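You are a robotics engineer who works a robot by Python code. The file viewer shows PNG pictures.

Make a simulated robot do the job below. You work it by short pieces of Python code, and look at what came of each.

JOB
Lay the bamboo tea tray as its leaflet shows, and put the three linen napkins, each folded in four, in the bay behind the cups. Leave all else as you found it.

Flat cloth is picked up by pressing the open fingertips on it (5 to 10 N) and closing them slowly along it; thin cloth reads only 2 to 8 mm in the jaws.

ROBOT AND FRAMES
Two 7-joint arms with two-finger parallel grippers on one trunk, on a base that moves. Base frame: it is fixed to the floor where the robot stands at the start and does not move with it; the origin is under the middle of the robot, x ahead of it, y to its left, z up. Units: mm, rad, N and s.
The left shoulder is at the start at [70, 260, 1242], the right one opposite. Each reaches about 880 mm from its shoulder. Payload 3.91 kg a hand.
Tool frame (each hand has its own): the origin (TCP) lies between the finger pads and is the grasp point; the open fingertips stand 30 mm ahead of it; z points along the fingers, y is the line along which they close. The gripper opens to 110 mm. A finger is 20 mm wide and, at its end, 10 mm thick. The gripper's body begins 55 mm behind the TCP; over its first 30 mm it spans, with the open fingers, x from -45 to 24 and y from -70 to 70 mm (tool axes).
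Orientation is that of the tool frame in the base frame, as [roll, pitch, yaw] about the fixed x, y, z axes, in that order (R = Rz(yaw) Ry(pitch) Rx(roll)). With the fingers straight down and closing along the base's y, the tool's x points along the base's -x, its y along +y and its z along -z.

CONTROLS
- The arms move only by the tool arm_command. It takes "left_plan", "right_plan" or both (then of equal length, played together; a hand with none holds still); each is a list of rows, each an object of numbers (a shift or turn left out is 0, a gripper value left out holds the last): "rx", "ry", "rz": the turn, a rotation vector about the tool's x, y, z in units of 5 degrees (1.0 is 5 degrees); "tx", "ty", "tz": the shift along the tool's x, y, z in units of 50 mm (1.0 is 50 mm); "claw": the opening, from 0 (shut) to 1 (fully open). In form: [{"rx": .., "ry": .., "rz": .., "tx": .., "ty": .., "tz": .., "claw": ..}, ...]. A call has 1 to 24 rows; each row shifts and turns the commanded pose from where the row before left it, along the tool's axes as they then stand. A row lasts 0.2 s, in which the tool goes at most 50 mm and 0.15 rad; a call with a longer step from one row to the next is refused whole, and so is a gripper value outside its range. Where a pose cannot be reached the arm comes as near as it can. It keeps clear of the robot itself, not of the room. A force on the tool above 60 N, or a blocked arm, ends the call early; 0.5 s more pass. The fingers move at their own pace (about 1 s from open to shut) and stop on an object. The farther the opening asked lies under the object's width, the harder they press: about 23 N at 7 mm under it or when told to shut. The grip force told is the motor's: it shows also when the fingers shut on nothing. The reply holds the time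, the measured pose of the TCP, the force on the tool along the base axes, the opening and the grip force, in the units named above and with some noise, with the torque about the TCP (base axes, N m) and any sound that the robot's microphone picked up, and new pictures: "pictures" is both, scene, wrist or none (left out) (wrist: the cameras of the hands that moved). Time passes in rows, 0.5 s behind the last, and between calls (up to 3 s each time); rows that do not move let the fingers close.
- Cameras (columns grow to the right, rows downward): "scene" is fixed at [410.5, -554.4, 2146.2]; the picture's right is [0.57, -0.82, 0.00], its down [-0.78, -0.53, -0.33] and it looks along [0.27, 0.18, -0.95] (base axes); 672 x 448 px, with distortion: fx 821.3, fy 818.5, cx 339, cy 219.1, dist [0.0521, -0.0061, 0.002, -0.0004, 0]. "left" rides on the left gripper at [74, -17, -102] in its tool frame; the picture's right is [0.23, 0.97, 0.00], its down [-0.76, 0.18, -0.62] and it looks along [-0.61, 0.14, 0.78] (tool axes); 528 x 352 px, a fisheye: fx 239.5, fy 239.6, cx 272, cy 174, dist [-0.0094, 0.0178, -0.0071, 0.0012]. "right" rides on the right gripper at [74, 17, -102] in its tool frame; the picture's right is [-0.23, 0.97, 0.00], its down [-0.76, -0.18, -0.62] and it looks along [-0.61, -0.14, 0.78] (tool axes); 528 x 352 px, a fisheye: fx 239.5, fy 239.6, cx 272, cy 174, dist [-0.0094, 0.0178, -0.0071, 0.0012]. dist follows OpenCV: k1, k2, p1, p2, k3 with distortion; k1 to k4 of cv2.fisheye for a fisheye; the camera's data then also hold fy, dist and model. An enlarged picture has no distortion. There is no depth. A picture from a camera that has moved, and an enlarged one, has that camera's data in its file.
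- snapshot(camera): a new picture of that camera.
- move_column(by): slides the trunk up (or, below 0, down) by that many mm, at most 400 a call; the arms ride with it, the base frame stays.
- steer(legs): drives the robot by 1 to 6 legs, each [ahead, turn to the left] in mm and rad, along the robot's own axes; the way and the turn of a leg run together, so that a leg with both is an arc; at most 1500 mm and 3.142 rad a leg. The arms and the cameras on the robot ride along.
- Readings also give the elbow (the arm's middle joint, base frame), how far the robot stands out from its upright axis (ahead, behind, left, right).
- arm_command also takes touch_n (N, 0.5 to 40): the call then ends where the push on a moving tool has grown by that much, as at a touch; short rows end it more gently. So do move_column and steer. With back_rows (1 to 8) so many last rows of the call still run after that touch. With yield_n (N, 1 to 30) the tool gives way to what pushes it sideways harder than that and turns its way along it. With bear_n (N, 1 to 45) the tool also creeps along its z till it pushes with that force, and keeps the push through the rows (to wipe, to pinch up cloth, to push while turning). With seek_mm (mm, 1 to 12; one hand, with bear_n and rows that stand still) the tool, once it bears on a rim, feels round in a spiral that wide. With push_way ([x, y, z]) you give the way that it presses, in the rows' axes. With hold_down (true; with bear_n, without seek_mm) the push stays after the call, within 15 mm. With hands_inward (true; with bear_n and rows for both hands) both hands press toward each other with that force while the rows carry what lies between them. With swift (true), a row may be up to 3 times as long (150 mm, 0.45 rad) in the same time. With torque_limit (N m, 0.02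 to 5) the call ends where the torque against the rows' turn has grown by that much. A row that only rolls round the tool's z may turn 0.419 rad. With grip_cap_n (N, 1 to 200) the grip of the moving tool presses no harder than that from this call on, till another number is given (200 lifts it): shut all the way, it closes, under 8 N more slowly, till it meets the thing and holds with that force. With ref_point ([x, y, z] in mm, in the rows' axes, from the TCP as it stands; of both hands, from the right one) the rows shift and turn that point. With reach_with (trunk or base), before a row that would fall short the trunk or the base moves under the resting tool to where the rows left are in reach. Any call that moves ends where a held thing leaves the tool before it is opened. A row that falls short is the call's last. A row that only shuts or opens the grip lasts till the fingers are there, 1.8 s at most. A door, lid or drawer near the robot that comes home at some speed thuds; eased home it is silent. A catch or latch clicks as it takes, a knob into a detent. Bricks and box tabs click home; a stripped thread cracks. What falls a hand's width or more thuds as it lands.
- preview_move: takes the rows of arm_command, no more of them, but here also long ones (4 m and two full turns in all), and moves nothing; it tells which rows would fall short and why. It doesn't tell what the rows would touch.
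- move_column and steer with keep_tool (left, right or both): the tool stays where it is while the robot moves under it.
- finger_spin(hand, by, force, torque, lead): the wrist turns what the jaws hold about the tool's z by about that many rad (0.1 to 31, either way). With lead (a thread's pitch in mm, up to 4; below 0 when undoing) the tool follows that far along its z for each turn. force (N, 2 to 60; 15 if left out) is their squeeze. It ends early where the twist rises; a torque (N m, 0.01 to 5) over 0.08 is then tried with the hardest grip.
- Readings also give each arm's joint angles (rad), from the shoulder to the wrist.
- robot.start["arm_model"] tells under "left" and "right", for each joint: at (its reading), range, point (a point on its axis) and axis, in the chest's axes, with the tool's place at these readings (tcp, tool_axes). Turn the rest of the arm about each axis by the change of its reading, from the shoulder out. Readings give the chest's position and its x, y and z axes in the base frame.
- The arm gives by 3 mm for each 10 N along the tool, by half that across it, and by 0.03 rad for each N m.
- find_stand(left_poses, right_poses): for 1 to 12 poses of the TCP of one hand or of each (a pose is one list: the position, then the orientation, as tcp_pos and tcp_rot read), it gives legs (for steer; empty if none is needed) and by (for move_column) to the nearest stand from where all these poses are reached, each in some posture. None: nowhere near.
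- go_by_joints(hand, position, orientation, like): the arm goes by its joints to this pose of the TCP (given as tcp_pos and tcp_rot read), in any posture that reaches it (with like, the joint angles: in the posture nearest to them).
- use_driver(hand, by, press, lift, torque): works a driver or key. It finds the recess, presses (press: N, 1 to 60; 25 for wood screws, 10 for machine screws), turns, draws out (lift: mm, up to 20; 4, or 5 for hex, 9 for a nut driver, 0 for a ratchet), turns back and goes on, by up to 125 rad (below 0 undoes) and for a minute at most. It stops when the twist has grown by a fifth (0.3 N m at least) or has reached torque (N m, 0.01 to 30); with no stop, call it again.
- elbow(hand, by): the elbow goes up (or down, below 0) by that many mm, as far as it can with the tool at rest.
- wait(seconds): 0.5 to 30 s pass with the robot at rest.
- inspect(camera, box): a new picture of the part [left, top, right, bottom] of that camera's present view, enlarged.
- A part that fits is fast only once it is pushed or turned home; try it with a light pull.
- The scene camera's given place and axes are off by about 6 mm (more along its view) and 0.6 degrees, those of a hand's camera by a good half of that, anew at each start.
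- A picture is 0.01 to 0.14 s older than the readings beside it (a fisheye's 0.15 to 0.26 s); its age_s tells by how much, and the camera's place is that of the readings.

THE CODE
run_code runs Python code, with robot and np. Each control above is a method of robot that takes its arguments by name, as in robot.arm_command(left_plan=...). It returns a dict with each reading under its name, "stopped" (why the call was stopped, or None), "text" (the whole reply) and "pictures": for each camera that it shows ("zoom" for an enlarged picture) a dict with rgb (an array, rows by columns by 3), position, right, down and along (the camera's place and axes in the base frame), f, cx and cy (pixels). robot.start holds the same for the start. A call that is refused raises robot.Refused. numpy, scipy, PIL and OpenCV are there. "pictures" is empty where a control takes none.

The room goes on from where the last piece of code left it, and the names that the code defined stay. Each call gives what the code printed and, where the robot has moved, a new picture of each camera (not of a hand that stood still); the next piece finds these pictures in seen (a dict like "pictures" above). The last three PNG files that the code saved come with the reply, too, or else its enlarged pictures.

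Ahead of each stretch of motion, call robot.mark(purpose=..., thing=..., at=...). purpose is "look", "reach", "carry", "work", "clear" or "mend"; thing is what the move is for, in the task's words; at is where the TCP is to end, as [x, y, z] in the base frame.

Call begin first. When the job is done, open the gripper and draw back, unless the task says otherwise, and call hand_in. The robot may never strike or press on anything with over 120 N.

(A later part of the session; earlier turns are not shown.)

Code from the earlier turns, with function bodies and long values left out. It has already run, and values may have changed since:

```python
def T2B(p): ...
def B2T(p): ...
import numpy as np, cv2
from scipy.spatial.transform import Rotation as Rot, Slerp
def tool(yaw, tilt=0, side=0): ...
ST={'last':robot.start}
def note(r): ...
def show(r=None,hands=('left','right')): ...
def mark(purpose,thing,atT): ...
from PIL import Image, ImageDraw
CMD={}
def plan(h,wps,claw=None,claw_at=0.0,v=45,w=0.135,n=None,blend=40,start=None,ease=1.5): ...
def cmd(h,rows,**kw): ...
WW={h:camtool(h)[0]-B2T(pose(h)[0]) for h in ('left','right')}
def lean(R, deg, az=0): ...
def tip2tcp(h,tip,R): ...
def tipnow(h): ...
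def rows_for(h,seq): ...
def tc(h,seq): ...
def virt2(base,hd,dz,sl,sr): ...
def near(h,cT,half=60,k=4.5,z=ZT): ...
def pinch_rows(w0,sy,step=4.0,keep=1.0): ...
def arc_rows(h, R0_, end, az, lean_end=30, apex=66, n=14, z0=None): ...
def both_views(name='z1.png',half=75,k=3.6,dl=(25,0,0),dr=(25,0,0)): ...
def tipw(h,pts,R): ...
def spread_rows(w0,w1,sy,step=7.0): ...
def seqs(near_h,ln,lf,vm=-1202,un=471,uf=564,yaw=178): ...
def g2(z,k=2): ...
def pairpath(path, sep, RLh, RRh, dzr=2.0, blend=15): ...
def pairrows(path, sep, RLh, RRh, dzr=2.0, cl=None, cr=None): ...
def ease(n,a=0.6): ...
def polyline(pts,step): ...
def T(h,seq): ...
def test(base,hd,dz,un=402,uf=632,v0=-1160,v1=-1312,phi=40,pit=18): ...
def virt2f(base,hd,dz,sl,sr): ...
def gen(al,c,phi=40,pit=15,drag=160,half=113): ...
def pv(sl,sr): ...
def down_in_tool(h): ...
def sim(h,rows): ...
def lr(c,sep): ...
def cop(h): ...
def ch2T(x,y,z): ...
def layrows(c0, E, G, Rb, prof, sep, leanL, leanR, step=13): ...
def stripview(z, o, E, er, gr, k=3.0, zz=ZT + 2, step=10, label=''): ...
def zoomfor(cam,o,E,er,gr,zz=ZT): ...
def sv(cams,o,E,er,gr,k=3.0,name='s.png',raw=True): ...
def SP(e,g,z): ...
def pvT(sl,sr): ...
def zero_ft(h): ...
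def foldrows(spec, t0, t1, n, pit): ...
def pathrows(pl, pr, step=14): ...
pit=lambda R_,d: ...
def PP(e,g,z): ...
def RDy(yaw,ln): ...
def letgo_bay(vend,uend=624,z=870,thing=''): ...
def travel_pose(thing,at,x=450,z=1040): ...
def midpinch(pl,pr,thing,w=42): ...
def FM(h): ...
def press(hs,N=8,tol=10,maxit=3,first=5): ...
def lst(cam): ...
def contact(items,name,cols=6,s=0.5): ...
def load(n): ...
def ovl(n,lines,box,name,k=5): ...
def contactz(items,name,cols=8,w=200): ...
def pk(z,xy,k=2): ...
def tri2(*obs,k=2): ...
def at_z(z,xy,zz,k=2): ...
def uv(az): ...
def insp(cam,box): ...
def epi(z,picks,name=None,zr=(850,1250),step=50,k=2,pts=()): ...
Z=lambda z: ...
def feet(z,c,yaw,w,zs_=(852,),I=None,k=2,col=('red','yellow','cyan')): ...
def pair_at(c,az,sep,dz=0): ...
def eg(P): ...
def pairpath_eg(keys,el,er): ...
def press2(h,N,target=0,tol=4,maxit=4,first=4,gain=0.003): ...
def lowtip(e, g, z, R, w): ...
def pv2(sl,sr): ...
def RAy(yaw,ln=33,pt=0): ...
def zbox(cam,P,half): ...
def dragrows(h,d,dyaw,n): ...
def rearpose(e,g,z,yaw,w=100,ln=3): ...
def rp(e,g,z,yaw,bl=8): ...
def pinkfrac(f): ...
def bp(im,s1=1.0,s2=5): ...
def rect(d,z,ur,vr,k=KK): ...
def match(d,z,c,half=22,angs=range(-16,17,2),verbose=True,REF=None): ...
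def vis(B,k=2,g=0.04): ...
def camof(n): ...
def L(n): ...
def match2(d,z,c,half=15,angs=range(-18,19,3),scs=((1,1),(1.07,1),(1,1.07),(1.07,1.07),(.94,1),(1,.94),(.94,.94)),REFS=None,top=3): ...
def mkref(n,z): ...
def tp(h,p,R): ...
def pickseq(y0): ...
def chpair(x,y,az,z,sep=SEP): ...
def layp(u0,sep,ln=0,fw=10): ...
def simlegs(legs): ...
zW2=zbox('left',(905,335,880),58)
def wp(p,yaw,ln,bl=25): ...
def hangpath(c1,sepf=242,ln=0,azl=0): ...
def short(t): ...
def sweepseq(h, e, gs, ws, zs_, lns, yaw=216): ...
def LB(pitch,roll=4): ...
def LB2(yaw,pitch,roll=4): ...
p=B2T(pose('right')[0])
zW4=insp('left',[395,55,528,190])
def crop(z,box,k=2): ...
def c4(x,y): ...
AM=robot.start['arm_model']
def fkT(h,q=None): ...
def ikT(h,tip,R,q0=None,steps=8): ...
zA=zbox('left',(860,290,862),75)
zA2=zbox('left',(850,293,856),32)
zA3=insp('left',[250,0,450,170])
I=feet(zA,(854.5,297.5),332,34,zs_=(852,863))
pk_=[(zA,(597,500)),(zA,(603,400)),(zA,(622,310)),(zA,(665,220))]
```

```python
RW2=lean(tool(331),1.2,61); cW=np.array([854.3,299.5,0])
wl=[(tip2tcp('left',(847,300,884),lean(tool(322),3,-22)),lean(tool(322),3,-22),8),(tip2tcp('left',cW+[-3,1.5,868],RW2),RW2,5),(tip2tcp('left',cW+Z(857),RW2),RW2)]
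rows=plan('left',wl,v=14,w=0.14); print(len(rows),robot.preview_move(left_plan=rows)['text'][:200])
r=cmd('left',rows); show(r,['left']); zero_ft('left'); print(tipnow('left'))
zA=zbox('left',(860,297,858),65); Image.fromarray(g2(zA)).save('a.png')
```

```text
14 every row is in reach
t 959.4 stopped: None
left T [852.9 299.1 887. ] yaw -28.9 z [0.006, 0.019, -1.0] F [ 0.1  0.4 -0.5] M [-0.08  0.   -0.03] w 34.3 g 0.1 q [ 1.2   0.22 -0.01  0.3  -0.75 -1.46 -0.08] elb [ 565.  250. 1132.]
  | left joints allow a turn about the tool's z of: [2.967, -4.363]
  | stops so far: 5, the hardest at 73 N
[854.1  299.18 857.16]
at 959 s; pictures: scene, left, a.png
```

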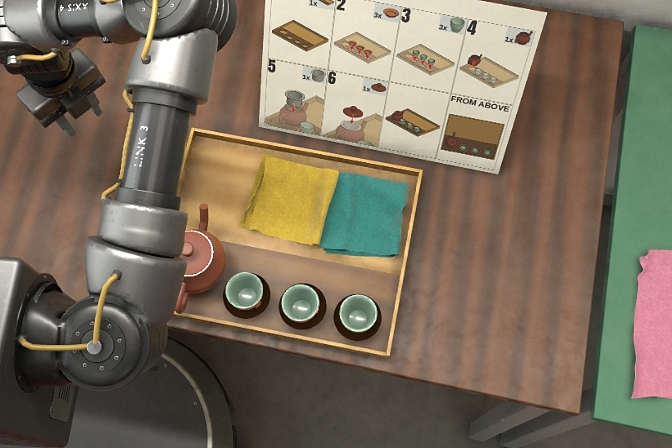

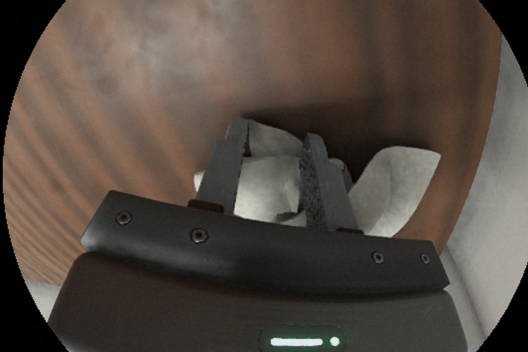

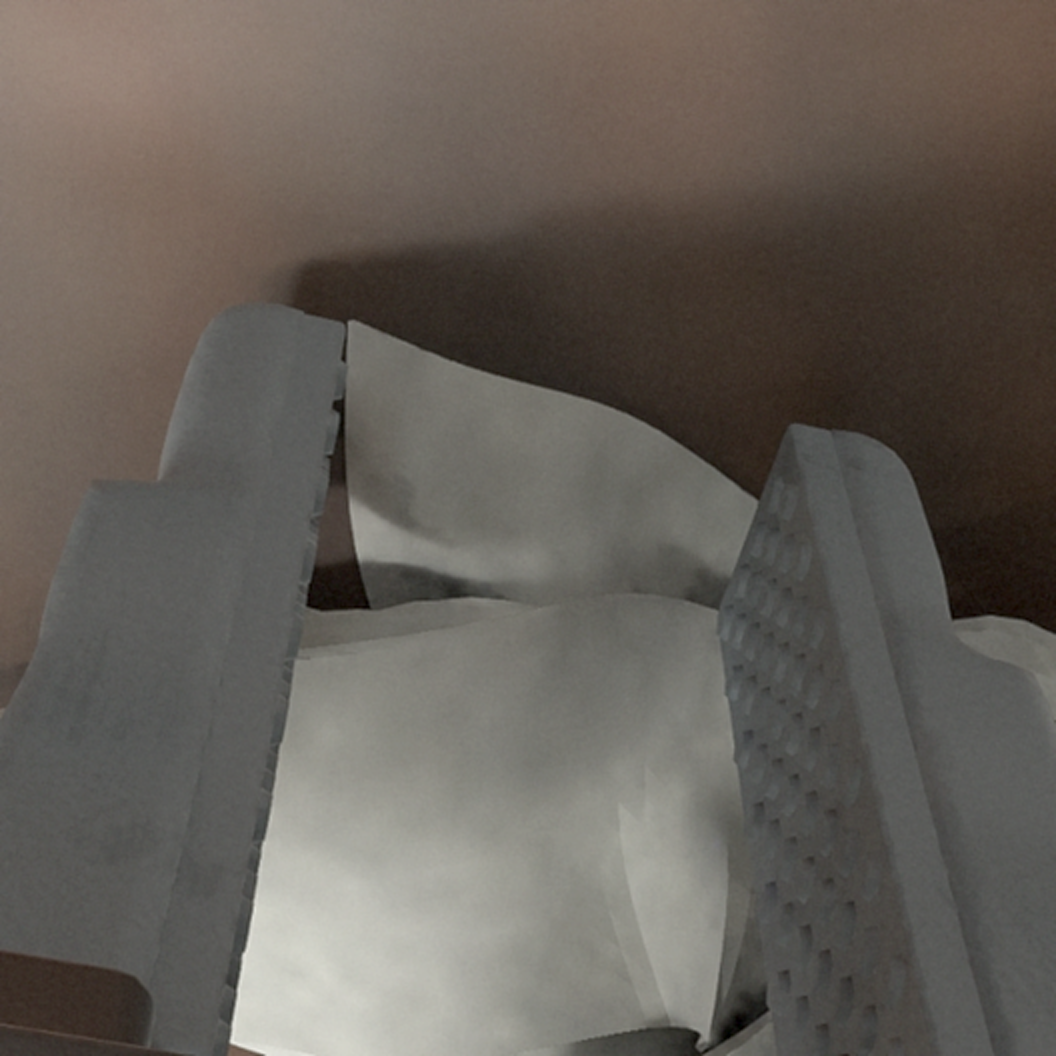

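```python
mark('work','white napkin',tip2tcp('left',cW+15*uv(61)+Z(852),RW2))
r=press2('left',7,target=0,tol=12,first=4,maxit=2,gain=0.004); print(tipnow('left'))
rows=[dict(ty=2.4/50,claw=float(x/110),rx=-0.03) for x in (29.5,24.7,19.9,15.1)]
r=note(robot.arm_command(left_plan=rows+[{}],bear_n=7,ref_point=[0,0,30])); show(r,['left']); print(cop('left'),tipnow('left'))
zA=zbox('left',tipnow('left')+Z(5),55); Image.fromarray(g2(zA)).save('a.png')
```

```text
-13.3 7.6 | -9.6 7.2 | 
[854.29 300.07 851.96]
t 962.6 stopped: None
left T [857.7 306.3 881.6] yaw -29.1 z [0.009, 0.021, -1.0] F [-1.2 -1.5  7.1] M [-0.14  0.03 -0.03] w 13.7 g 1.4 q [ 1.22  0.22 -0.03  0.23 -0.57 -1.42 -0.26] elb [ 568.  248. 1140.]
  | left joints allow a turn about the tool's z of: [2.793, -4.189]
  | stops so far: 5, the hardest at 73 N
(-0.6, 7.7) [858.95 306.44 851.76]
at 963 s; pictures: scene, left, a.png
```

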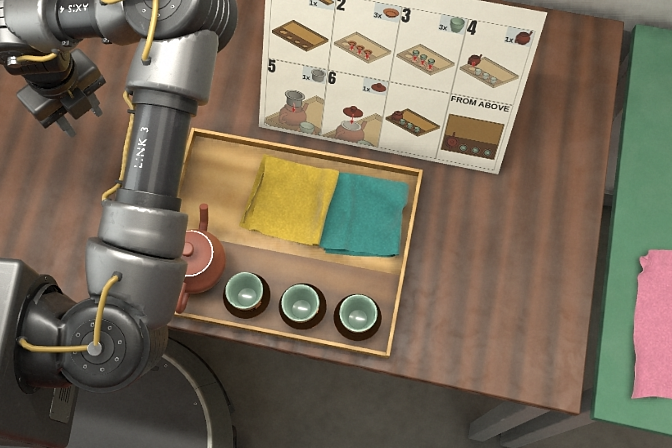

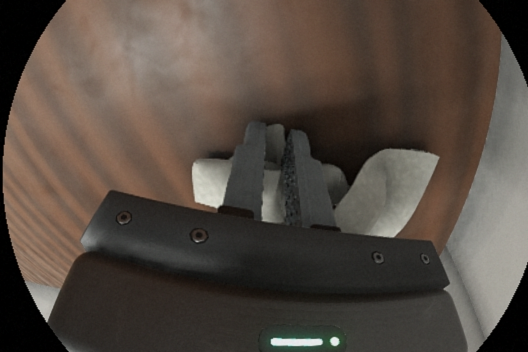

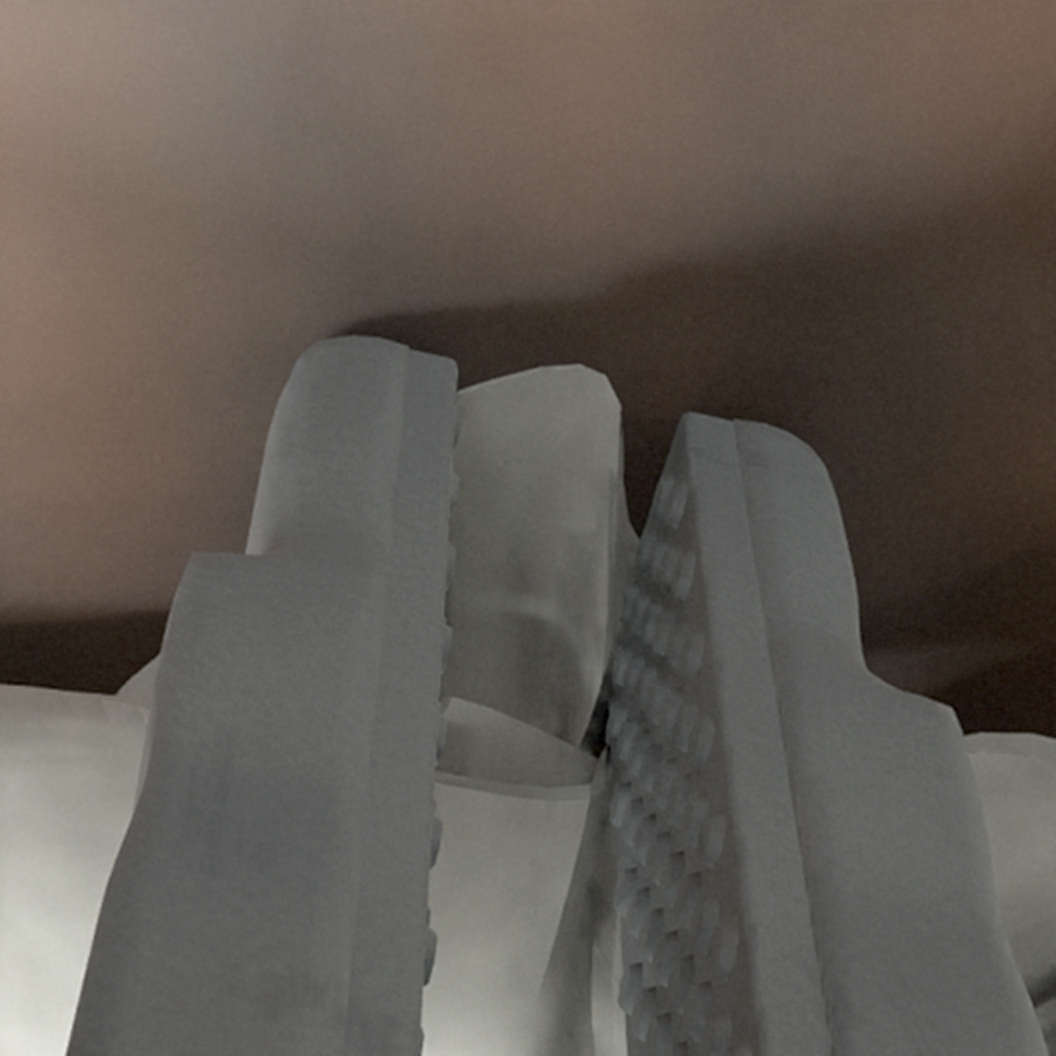

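```python
rows=[dict(ty=2.2/50,claw=9/110),dict(ty=2.2/50,claw=0),{},{}]
r=note(robot.arm_command(left_plan=rows,bear_n=6.5)); CMD.pop('left',None); show(r,['left']); print(tipnow('left'))
zA=zbox('left',tipnow('left')+Z(5),55); Image.fromarray(g2(zA)).save('a.png')
P,_=fkT('left'); print(P.round())
for tip,yaw in (((820,275,866),325),((760,230,866),300),((640,150,866),260)):
    q,P,e=ikT('left',tip,tool(yaw)); print(tip,q.round(2),round(e,1),P[3].round(),P[4].round())
```

```text
t 963.7 stopped: None
left T [859.9 311.2 881.6] yaw -29.2 z [0.014, 0.016, -1.0] F [-0.6 -0.5  5.1] M [-0.06 -0.01 -0.03] w 3.0 g 3.7 q [ 1.23  0.21 -0.02  0.21 -0.49 -1.41 -0.34] elb [ 569.  247. 1143.]
  | left joints allow a turn about the tool's z of: [2.618, -4.189]
  | stops so far: 5, the hardest at 73 N
[861.32 311.21 851.76]
[[ 229.   54. 1238.]
 [ 221.  126. 1238.]
 [ 322.  162. 1201.]
 [ 568.  246. 1143.]
 [ 782.  321. 1083.]
 [ 857.  308. 1072.]
 [ 858.  309. 1017.]
 [ 860.  311.  882.]]
(820, 275, 866) [ 1.11  0.21  0.2   0.48 -1.27 -1.67  0.27] 0.0 [ 553.  248. 1102.] [ 770.  335. 1078.]
(760, 230, 866) [ 1.06  0.08  0.52  0.52 -1.47 -2.01 -0.01] 35.1 [ 554.  212. 1078.] [ 768.  300. 1040.]
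(640, 150, 866) [ 0.25 -0.01 -0.05  2.   -0.   -2.01 -1.8 ] 33.6 [345. 133. 879.] [ 545.  145. 1000.]
at 964 s; pictures: scene, left, a.png
```

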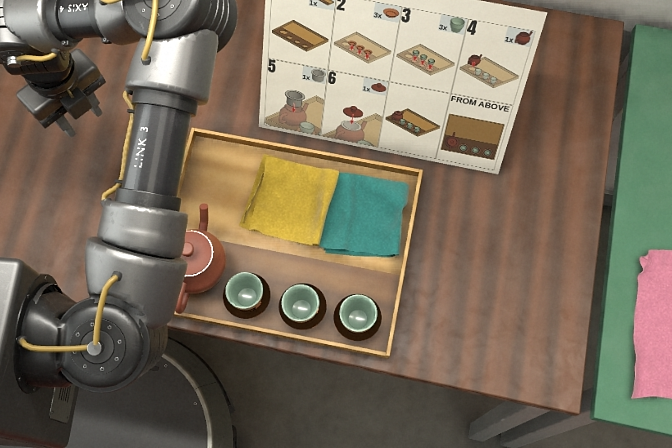

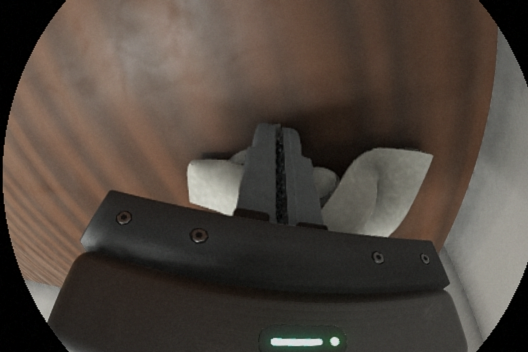

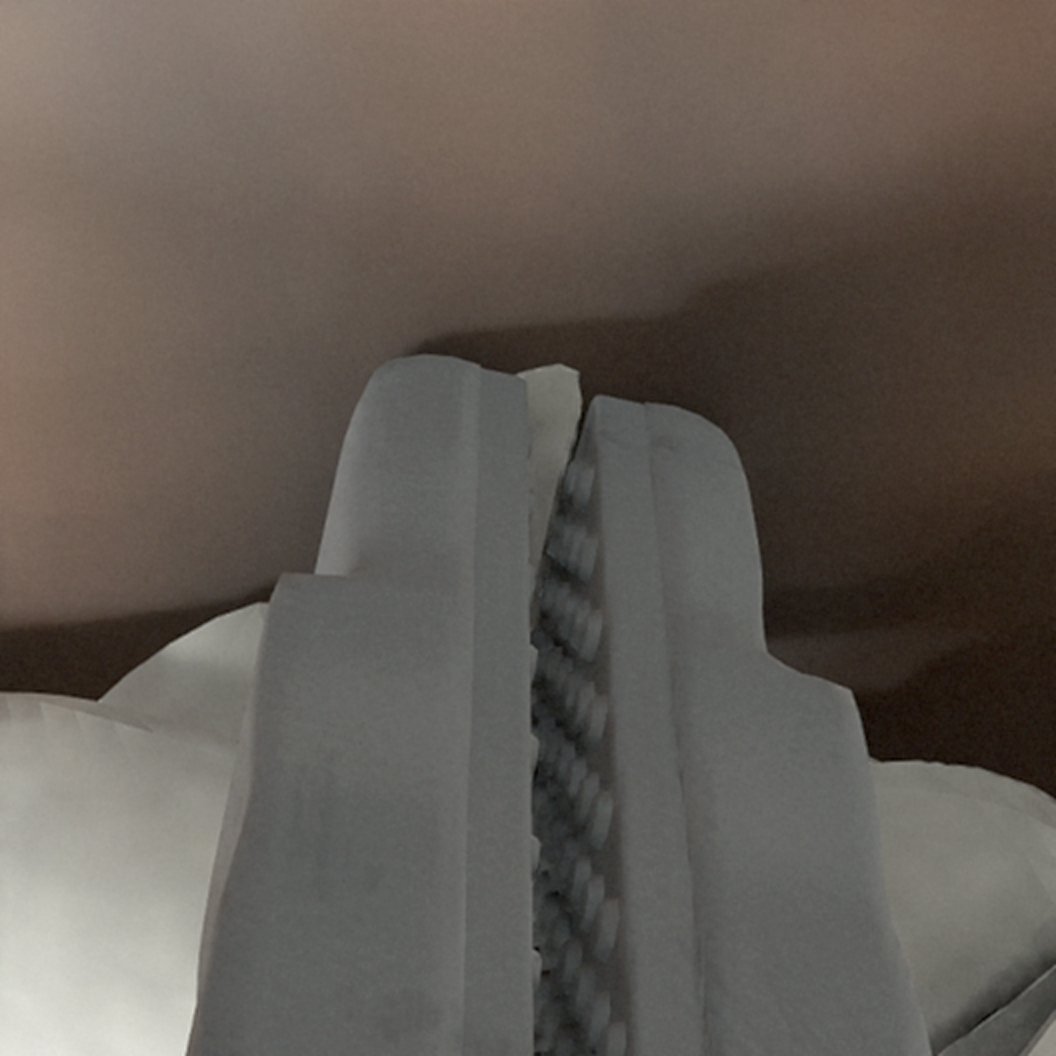

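```python
t0=tipnow('left')
wl=[(tip2tcp('left',t0+[-8,-4,12],tool(329)),tool(329),6),(tip2tcp('left',(818,287,866),tool(320)),tool(320))]
rows=plan('left',wl,v=14); print(len(rows),robot.preview_move(left_plan=rows)['text'][:300])
mark('carry','white napkin',(640,140,896)); r=cmd('left',rows); show(r,['left'])
zA=zbox('left',(860,300,865),110); Image.fromarray(g2(zA)).save('a.png')
```

```text
6 every row is in reach
t 965.3 stopped: None
left T [817.3 287.8 890.7] yaw -39.9 z [-0.003, 0.011, -1.0] F [ 0.   0.1 -0.5] M [-0.03  0.   -0.02] w 2.0 g 23.1 q [ 1.09  0.22  0.2   0.5  -1.24 -1.67  0.14] elb [ 551.  253. 1097.]
  | left joints allow a turn about the tool's z of: [3.316, -5.236]
  | stops so far: 5, the hardest at 73 N
at 965 s; pictures: scene, left, a.png
```

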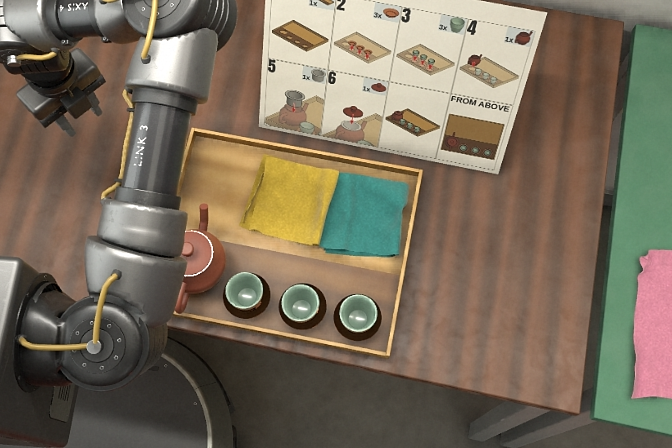

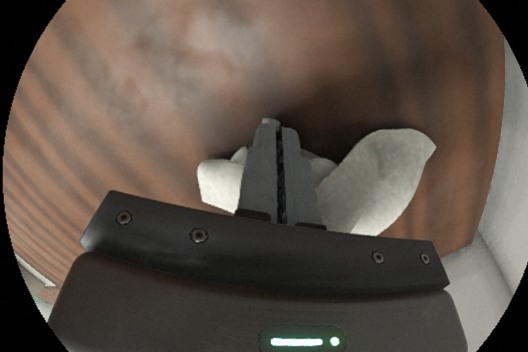

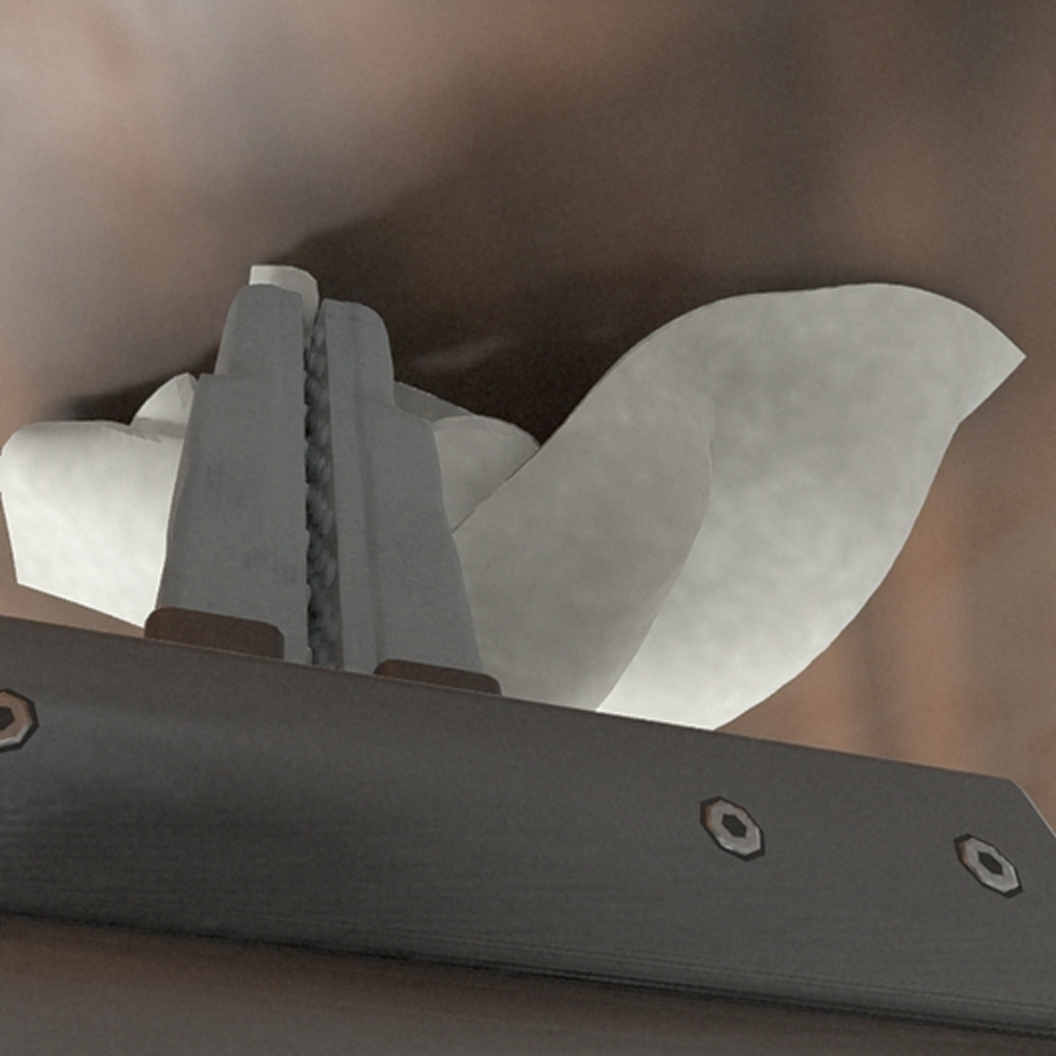

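```python
r=note(robot.elbow(hand='left',by=170)); CMD.pop('left',None); show(r,['left']); print(r['text'][:300]); print(tipnow('left')); print(fkT('left')[0].round())
```

```text
t 966.8 stopped: None
left T [817.  287.  891.6] yaw -40.0 z [-0.003, 0.011, -1.0] F [ 0.   0.  -0.7] M [-0.01 -0.01 -0.01] w 1.9 g 23.3 q [ 1.37  0.25 -0.62  0.06 -1.32 -0.91  0.34] elb [ 579.  245. 1189.]
  | left hand out of reach, approached as far as the arm can: row 1
  | stops so far: 5, the hardest at 73 N
time: 966.8
left_tcp_pos: [635.8, 587.9, 891.6]
left_tcp_rot: [3.135, -0.009, 2.852]
left_force: [0.0, 0.0, -0.7]
left_moment: [-0.01, -0.01, -0.01]
left_grip_width: 1.9
left_grip_force: 23.3
left_joint angles: [1.37, 0.251, -0.616, 0.058, -1.323, -0.908, 0.342]
left_elbow: [434.0, 455.0, 1189.0]
le
[817.91 286.92 861.75]
[[ 231.   54. 1238.]
 [ 222.  126. 1238.]
 [ 326.  166. 1216.]
 [ 579.  245. 1189.]
 [ 786.  337. 1131.]
 [ 817.  285. 1082.]
 [ 817.  286. 1027.]
 [ 817.  288.  892.]]
at 967 s; pictures: scene
```

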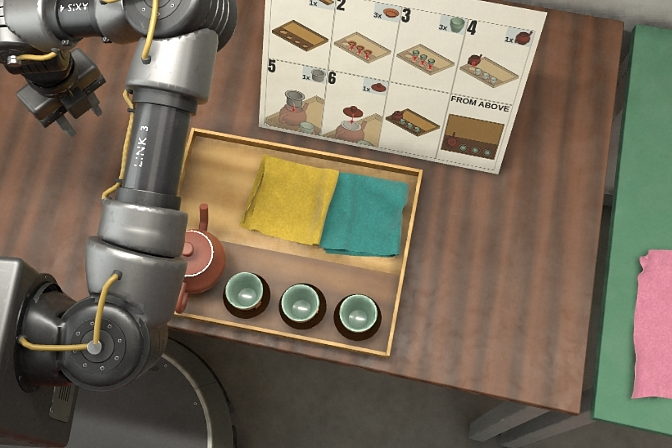

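```python
from scipy.optimize import least_squares
def ik3(h,tip,R,q3,q0):
    lo,hi=np.array(AM[h]['range']).T; tgt=tip2tcp(h,tip,R)
    def f(x):
        P,Rr=fkT(h,x); return np.r_[P[-1]-tgt,200*Rot.from_matrix(Rr@R.T).as_rotvec(),300*(x[2]-q3)]
    s=least_squares(f,np.clip(q0,lo+1e-3,hi-1e-3),bounds=(lo,hi)); P,_=fkT(h,s.x); return s.x,P,np.linalg.norm(s.fun)
q0=np.array(ST['last']['left_joint angles'])
for tip,yaw in (((818,287,862),320),((790,270,866),310),((750,245,866),295)):
    q=q0.copy(); print(tip)
    for q3 in (-0.3,-0.6,-0.9,-1.2,-1.5,-1.8,-2.1):
        q,P,e=ik3('left',tip,tool(yaw),q3,q); print('  ',q.round(2),round(e,1),P[3].round(),P[4].round())
print(robot.preview_move(left_plan=rows_for('left',[((790,270,866),tool(310)),((750,245,866),tool(295)),((700,205,866),tool(275)),((640,150,866),tool(250))]))['text'])
```

```text
(818, 287, 862)
   [ 1.27  0.28 -0.3   0.22 -1.34 -1.19  0.33] 0.0 [ 567.  264. 1159.] [ 780.  349. 1111.]
   [ 1.37  0.25 -0.6   0.04 -1.31 -0.91  0.32] 0.0 [ 579.  246. 1190.] [ 785.  340. 1129.]
   [ 1.4   0.23 -0.9   0.03 -1.38 -0.63  0.44] 3.7 [ 584.  232. 1196.] [ 792.  327. 1145.]
   [ 1.42  0.22 -1.2   0.1  -1.42 -0.35  0.57] 5.4 [ 586.  225. 1193.] [ 801.  310. 1155.]
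   [ 1.44  0.23 -1.5   0.19 -1.43 -0.06  0.71] 4.9 [ 586.  224. 1190.] [ 808.  291. 1160.]
   [ 1.46  0.22 -1.8   0.27 -1.39  0.21  0.84] 2.8 [ 586.  223. 1190.] [ 813.  270. 1158.]
   [ 1.46  0.15 -2.1   0.18 -1.34  0.51  0.88] 0.0 [ 591.  198. 1181.] [ 817.  250. 1150.]
(790, 270, 866)
   [ 1.28  0.27 -0.3   0.2  -1.47 -1.21  0.28] 16.2 [ 569.  259. 1161.] [ 782.  343. 1111.]
   [ 1.35  0.26 -0.6   0.11 -1.47 -0.92  0.31] 15.8 [ 578.  247. 1183.] [ 789.  334. 1130.]
   [ 1.41  0.22 -0.9   0.03 -1.47 -0.64  0.33] 14.6 [ 586.  227. 1196.] [ 795.  320. 1146.]
   [ 1.42  0.19 -1.2   0.03 -1.47 -0.35  0.39] 15.3 [ 590.  211. 1195.] [ 802.  301. 1153.]
   [ 1.44  0.15 -1.5   0.03 -1.47 -0.05  0.46] 16.0 [ 592.  196. 1189.] [ 808.  280. 1157.]
   [ 1.44  0.12 -1.8   0.03 -1.47  0.24  0.52] 15.0 [ 593.  183. 1181.] [ 814.  258. 1157.]
   [ 1.43  0.08 -2.1   0.03 -1.46  0.53  0.59] 15.1 [ 593.  172. 1171.] [ 817.  237. 1151.]
(750, 245, 866)
   [ 1.33  0.23 -0.3   0.03 -1.47 -1.23  0.  ] 46.2 [ 578.  244. 1179.] [ 784.  328. 1104.]
   [ 1.35  0.21 -0.6   0.03 -1.47 -0.95  0.04] 47.3 [ 583.  230. 1183.] [ 791.  316. 1116.]
   [ 1.38  0.19 -0.89  0.03 -1.47 -0.66  0.1 ] 50.6 [ 587.  215. 1185.] [ 797.  301. 1127.]
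   [ 1.39  0.16 -1.2   0.03 -1.47 -0.36  0.16] 53.6 [ 590.  200. 1183.] [ 804.  283. 1134.]
   [ 1.4   0.13 -1.5   0.03 -1.47 -0.05  0.22] 54.5 [ 592.  186. 1177.] [ 809.  264. 1138.]
   [ 1.41  0.09 -1.81  0.03 -1.47  0.26  0.29] 52.9 [ 593.  174. 1169.] [ 814.  244. 1137.]
   [ 1.66  0.51 -2.1   1.28 -1.12  0.21  1.12] 0.0 [ 545.  326. 1254.] [ 739.  233. 1162.]
left hand would fall short: row 1 (row 1: joint 5 at its end (1 is at the shoulder); short by 23.0 mm and 0.122 rad; another posture of the arm reaches the last pose; with reach_with the robot looks for a place from which the rows are in reach)
at 967 s; pictures: scene
```

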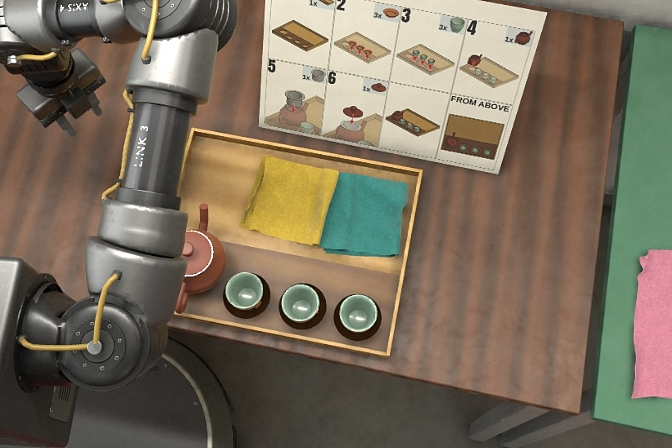

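```python
for tip,ln in (((818,287,920),0),((830,290,920),0),((835,292,920),6),((825,290,905),0)):
    R=lean(tool(320),ln,10)
    print(tip,ln,short(robot.preview_move(left_plan=rows_for('left',[(tip,R)]))['text'].replace('every row is in reach','OK')))
qa,Pa,e=ikT('left',(832,290,920),tool(320)); print(qa.round(2),e)
def tipq(q):
    P,Rr=fkT('left',q); return P[-1]+WW['left']+30*B2T(Rr[:,2]),P,np.degrees(np.arccos(-Rr[2,2]))
for tip,yaw in (((760,240,925),300),((700,190,925),290),((660,150,920),280)):
    qb,P,e=ik3('left',tip,tool(yaw),-2.08,np.array([1.7,0.45,-2.08,1.4,-1.1,0.25,1.2])); print(tip,qb.round(2),round(e,1))
    for q0_ in (qa,q0):
        print('  ',[(tipq(q0_+(qb-q0_)*s)[0].round().tolist(),int(tipq(q0_+(qb-q0_)*s)[1][3][1]),int(tipq(q0_+(qb-q0_)*s)[2])) for s in (0.15,0.3,0.5,0.7,0.85)])
```

```text
(818, 287, 920) 0 OK
(830, 290, 920) 0 OK
(835, 292, 920) 6 OK
(825, 290, 905) 0 OK
[ 1.43  0.26 -0.3   0.03 -1.28 -1.23  0.23] 0.011993456112078757
(760, 240, 925) [ 1.76  0.49 -2.08  1.29 -1.21  0.28  1.21] 0.0
   [([892.0, 320.0, 980.0], 262, 15), ([935.0, 317.0, 1034.0], 269, 26), ([954.0, 278.0, 1065.0], 280, 33), ([922.0, 236.0, 1032.0], 294, 27), ([858.0, 226.0, 979.0], 306, 16)]
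   [([877.0, 304.0, 920.0], 253, 12), ([914.0, 297.0, 969.0], 262, 21), ([928.0, 266.0, 1002.0], 277, 25), ([895.0, 237.0, 989.0], 293, 21), ([840.0, 230.0, 959.0], 306, 12)]
(700, 190, 925) [ 1.81  0.54 -2.08  1.66 -1.17  0.17  1.33] 0.0
   [([904.0, 322.0, 1001.0], 265, 18), ([952.0, 310.0, 1074.0], 274, 32), ([966.0, 246.0, 1112.0], 288, 40), ([915.0, 183.0, 1063.0], 305, 33), ([828.0, 169.0, 991.0], 320, 19)]
   [([890.0, 302.0, 937.0], 256, 15), ([932.0, 284.0, 1000.0], 268, 26), ([939.0, 232.0, 1037.0], 285, 31), ([887.0, 186.0, 1012.0], 304, 25), ([809.0, 176.0, 968.0], 320, 14)]
(660, 150, 920) [ 1.82  0.52 -2.08  1.86 -1.15  0.1   1.36] 0.0
   [([911.0, 319.0, 1010.0], 264, 20), ([961.0, 296.0, 1092.0], 271, 35), ([971.0, 211.0, 1131.0], 284, 43), ([906.0, 134.0, 1071.0], 300, 36), ([804.0, 120.0, 989.0], 313, 20)]
   [([897.0, 297.0, 945.0], 254, 16), ([942.0, 267.0, 1014.0], 265, 28), ([943.0, 197.0, 1050.0], 281, 34), ([877.0, 139.0, 1016.0], 299, 27), ([784.0, 129.0, 965.0], 313, 16)]
at 967 s; pictures: scene
```

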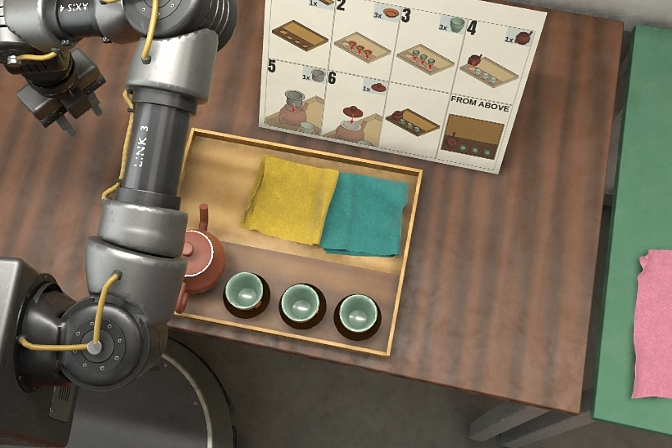

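```python
res=[]
for tip in ((818,287,866),(830,290,875),(818,287,900),(800,275,900)):
  for yaw in (320,300):
    for ln in (0,10):
      R=lean(tool(yaw),ln,15); q=np.array([1.68,0.45,-2.15,0.95,-1.0,0.35,1.3])
      for q3 in (-2.15,-1.8,-1.5,-1.2,-0.9):
        q,P,e=ik3('left',tip,R,q3,q)
        if e>0.5: continue
        T_=np.array([tipq(q0+(q-q0)*s)[0] for s in np.linspace(0,1,11)])
        dev=np.linalg.norm(T_-T_[0],axis=1)
        res.append((dev.max(),tip,yaw,ln,q.round(2),T_[:,2].min().round(),T_[dev.argmax()].round(),P[3].round()))
res.sort(key=lambda x:x[0])
for x in res[:25]: print(round(x[0]),*x[1:])
```

```text
code452:6: RuntimeWarning: invalid value encountered in arccos
  P,Rr=fkT('left',q); return P[-1]+WW['left']+30*B2T(Rr[:,2]),P,np.degrees(np.arccos(-Rr[2,2]))
51 (830, 290, 875) 300 10 [ 1.34  0.46 -1.2   0.75 -1.42 -0.4   0.6 ] 862.0 [855. 308. 891.] [ 548.  308. 1168.]
51 (830, 290, 875) 320 10 [ 1.34  0.46 -1.2   0.75 -1.42 -0.4   0.95] 862.0 [855. 308. 891.] [ 548.  308. 1168.]
51 (818, 287, 866) 300 10 [ 1.31  0.5  -1.2   0.86 -1.43 -0.4   0.66] 862.0 [855. 312. 889.] [ 539.  320. 1159.]
52 (818, 287, 866) 320 10 [ 1.31  0.5  -1.2   0.86 -1.43 -0.4   1.01] 862.0 [855. 312. 889.] [ 539.  320. 1159.]
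75 (818, 287, 866) 300 0 [ 1.55  0.28 -2.15  0.56 -1.21  0.47  0.78] 862.0 [884. 287. 897.] [ 581.  247. 1213.]
75 (818, 287, 866) 320 0 [ 1.55  0.28 -2.15  0.56 -1.21  0.47  1.13] 862.0 [884. 287. 897.] [ 581.  247. 1213.]
76 (830, 290, 875) 300 10 [ 1.43  0.48 -1.5   0.82 -1.33 -0.17  0.72] 862.0 [874. 315. 907.] [ 550.  312. 1190.]
76 (830, 290, 875) 320 10 [ 1.43  0.48 -1.5   0.82 -1.33 -0.17  1.07] 862.0 [874. 315. 907.] [ 550.  312. 1190.]
79 (818, 287, 866) 300 10 [ 1.41  0.52 -1.5   0.92 -1.32 -0.19  0.78] 862.0 [875. 318. 908.] [ 541.  325. 1184.]
79 (818, 287, 866) 320 10 [ 1.41  0.52 -1.5   0.92 -1.32 -0.2   1.13] 862.0 [875. 318. 908.] [ 541.  325. 1184.]
87 (800, 275, 900) 300 0 [ 1.57  0.4  -1.8   0.77 -1.4   0.16  0.79] 862.0 [878. 291. 926.] [ 565.  288. 1229.]
87 (800, 275, 900) 320 0 [ 1.57  0.41 -1.8   0.77 -1.4   0.16  1.14] 862.0 [878. 291. 926.] [ 565.  288. 1229.]
94 (818, 287, 900) 300 10 [ 1.46  0.53 -1.5   0.96 -1.38 -0.18  0.81] 862.0 [879. 315. 928.] [ 541.  329. 1204.]
94 (818, 287, 900) 320 10 [ 1.46  0.53 -1.5   0.96 -1.38 -0.18  1.16] 862.0 [879. 315. 928.] [ 541.  329. 1204.]
96 (818, 287, 900) 300 0 [ 1.62  0.3  -2.15  0.64 -1.25  0.47  0.81] 862.0 [893. 284. 923.] [ 579.  257. 1240.]
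96 (818, 287, 900) 320 0 [ 1.62  0.3  -2.15  0.64 -1.25  0.47  1.16] 862.0 [893. 284. 923.] [ 579.  257. 1240.]
102 (800, 275, 900) 300 10 [ 1.46  0.58 -1.5   1.12 -1.4  -0.2   0.93] 862.0 [882. 313. 938.] [ 531.  344. 1203.]
102 (800, 275, 900) 320 10 [ 1.46  0.58 -1.5   1.12 -1.4  -0.2   1.28] 862.0 [882. 313. 938.] [ 531.  344. 1203.]
106 (830, 290, 875) 300 10 [ 1.52  0.48 -1.8   0.9  -1.2   0.02  0.86] 862.0 [897. 315. 928.] [ 552.  312. 1215.]
106 (830, 290, 875) 320 10 [ 1.52  0.48 -1.8   0.9  -1.2   0.02  1.21] 862.0 [897. 315. 928.] [ 552.  312. 1215.]
110 (818, 287, 866) 300 10 [ 1.51  0.51 -1.8   0.99 -1.19 -0.01  0.91] 862.0 [899. 318. 931.] [ 545.  324. 1212.]
110 (818, 287, 866) 320 10 [ 1.51  0.51 -1.8   0.99 -1.19 -0.01  1.26] 862.0 [899. 318. 931.] [ 545.  325. 1212.]
127 (818, 287, 900) 300 10 [ 1.58  0.53 -1.8   1.03 -1.24  0.01  0.93] 862.0 [903. 315. 952.] [ 543.  329. 1233.]
127 (818, 287, 900) 320 10 [ 1.58  0.53 -1.8   1.03 -1.24  0.01  1.28] 862.0 [903. 315. 952.] [ 543.  329. 1233.]
132 (800, 275, 900) 300 0 [ 1.68  0.39 -2.15  0.92 -1.19  0.4   0.98] 862.0 [914. 282. 953.] [ 565.  287. 1259.]
at 967 s; pictures: none, as the robot has not moved
```

```python
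R=tool(320)
rows=plan('left',tipw('left',[(824,289,908)],R),v=16)
r=cmd('left',rows); show(r,['left']); print(tipnow('left'))
q1=np.array(ST['last']['left_joint angles'])
Rn=tool(300); tipn=(795,268,910)
qb,P,e=ik3('left',tipn,Rn,-2.1,np.array([1.68,0.39,-2.1,0.95,-1.19,0.4,0.98])); print(qb.round(2),e)
print([tipq(q1+(qb-q1)*s)[0].round().tolist() for s in (0.15,0.3,0.5,0.7,0.85)])
zA=zbox('left',(850,300,875),110); Image.fromarray(g2(zA)).save('a.png')
```

```text
t 968.3 stopped: None
left T [822.2 290.9 937.3] yaw -40.0 z [0.002, -0.006, -1.0] F [-0.1  0.  -0.9] M [-0.02 -0.01 -0.01] w 1.9 g 22.8 q [ 1.41  0.28 -0.39  0.08 -1.38 -1.13  0.34] elb [ 576.  259. 1207.]
  | left joints allow a turn about the tool's z of: [3.316, -2.618]
  | stops so far: 5, the hardest at 73 N
[823.29 290.24 907.45]
[ 1.69  0.41 -2.1   0.97 -1.23  0.36  1.  ] 1.7841273623917286e-13
[[868.0, 308.0, 945.0], [902.0, 306.0, 976.0], [921.0, 285.0, 994.0], [902.0, 261.0, 976.0], [860.0, 256.0, 945.0]]
at 969 s; pictures: scene, left, a.png
```

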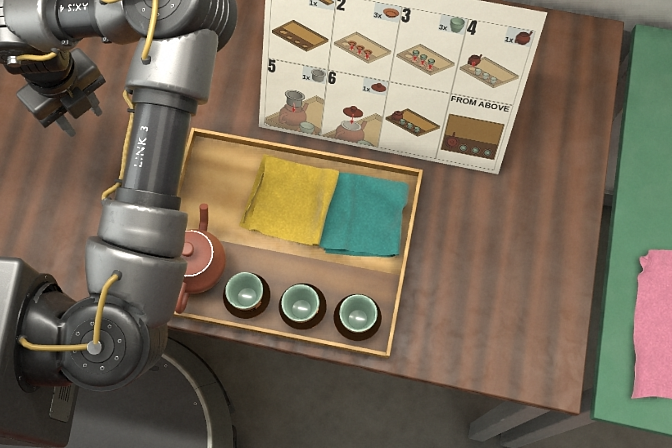

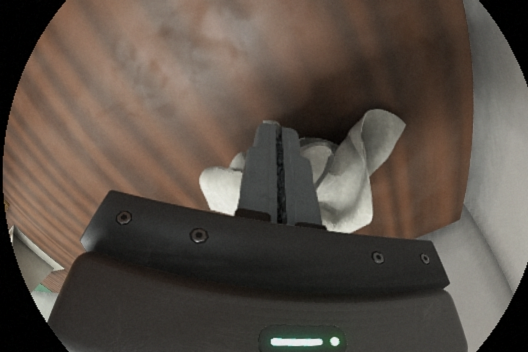

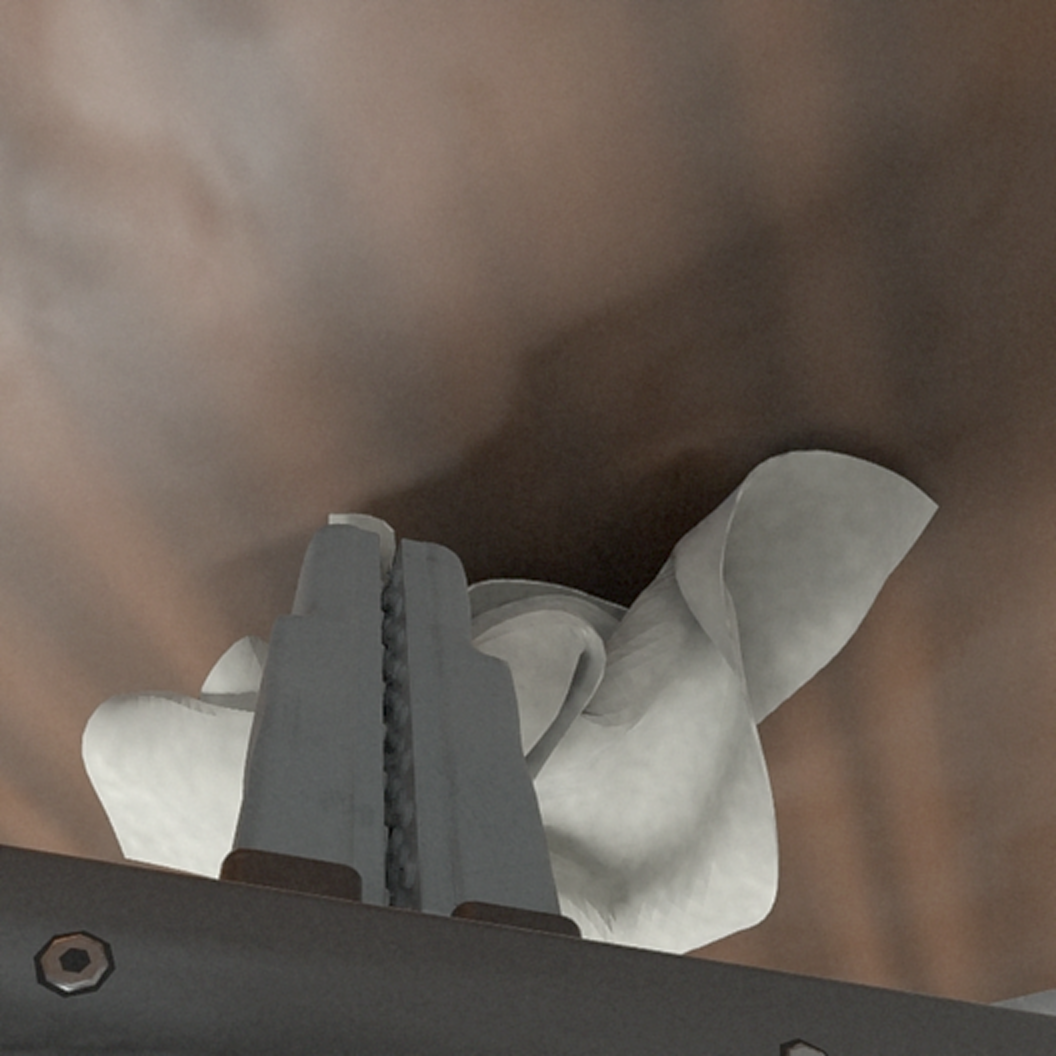

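```python
pos=T2B(tip2tcp('left',tipn,Rn)); ori=Rot.from_matrix(Rn).as_euler('xyz')
r=note(robot.go_by_joints(hand='left',position=[float(x) for x in pos],orientation=[float(x) for x in ori],like=[float(x) for x in qb])); CMD.pop('left',None); show(r,['left']); print(tipnow('left'))
zA=zbox('left',(850,280,875),130); Image.fromarray(g2(zA)).save('a.png')
p=robot.snapshot(camera='left')['pictures']['left']; Image.fromarray(g2(p,2)).save('b.png')
```

```text
Traceback (most recent call last):
  File "code456", line 2, in <module>
    r=note(robot.go_by_joints(hand='left',position=[float(x) for x in pos],orientation=[float(x) for x in ori],like=[float(x) for x in qb])); CMD.pop('left',None); show(r,['left']); print(tipnow('left'))
           ~~~~~~~~~~~~~~~~~~^^^^^^^^^^^^^^^^^^^^^^^^^^^^^^^^^^^^^^^^^^^^^^^^^^^^^^^^^^^^^^^^^^^^^^^^^^^^^^^^^^^^^^^^^^^^^^^^^^^^^^^^^^^^^^
Refused: it found no way there; nothing moved
at 969 s; pictures: scene
```

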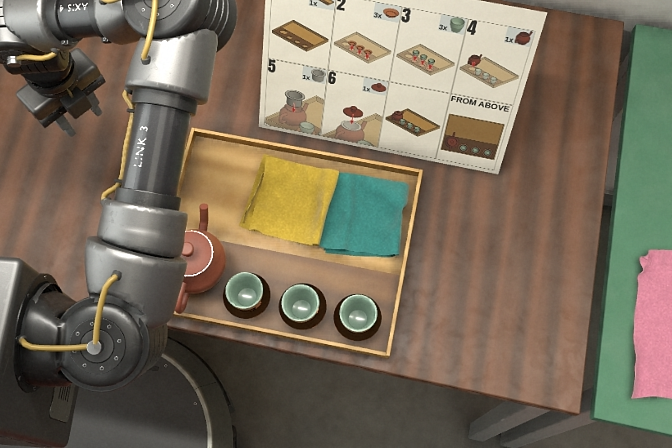

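```python
cands=[((818,287,912),305,0,-2.15),((815,283,915),305,10,-1.6),((822,288,915),310,10,-1.25),((800,272,960),300,0,-2.1),((780,255,1010),300,8,-1.9)]
for tipn,yaw,ln,q3 in cands:
    Rn=lean(tool(yaw),ln,15)
    qb,P,e=ik3('left',tipn,Rn,q3,np.array([1.68,0.45,q3,0.95,-1.19,0.3,0.98]))
    T_=np.array([tipq(q1+(qb-q1)*s)[0] for s in np.linspace(0,1,11)])
    print(tipn,qb.round(2),round(e,1),T_[5].round())
    if e>0.5: continue
    try:
        r=note(robot.go_by_joints(hand='left',position=[float(x) for x in T2B(tip2tcp('left',tipn,Rn))],orientation=[float(x) for x in Rot.from_matrix(Rn).as_euler('xyz')],like=[float(x) for x in qb]))
        CMD.pop('left',None); show(r,['left']); print(tipnow('left')); break
    except robot.Refused as ex: print('  refused',ex)
zA=zbox('left',(850,280,875),130); Image.fromarray(g2(zA)).save('a.png')
```

```text
(818, 287, 912) [ 1.65  0.31 -2.15  0.66 -1.27  0.48  0.9 ] 0.0 [901. 285. 956.]
  refused it found no way there; nothing moved
(815, 283, 915) [ 1.53  0.54 -1.6   1.03 -1.37 -0.11  0.98] 0.0 [896. 323. 980.]
  refused it found no way there; nothing moved
(822, 288, 915) [ 1.4   0.53 -1.26  0.92 -1.47 -0.33  0.9 ] 8.3 [873. 325. 950.]
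(800, 272, 960) [ 1.77  0.4  -2.1   0.94 -1.31  0.41  0.95] 0.0 [ 919.  280. 1016.]
  refused it found no way there; nothing moved
(780, 255, 1010) [ 1.85  0.57 -1.9   1.34 -1.37  0.16  1.17] 0.0 [ 929.  291. 1085.]
  refused it found no way there; nothing moved
at 969 s; pictures: scene, a.png
```

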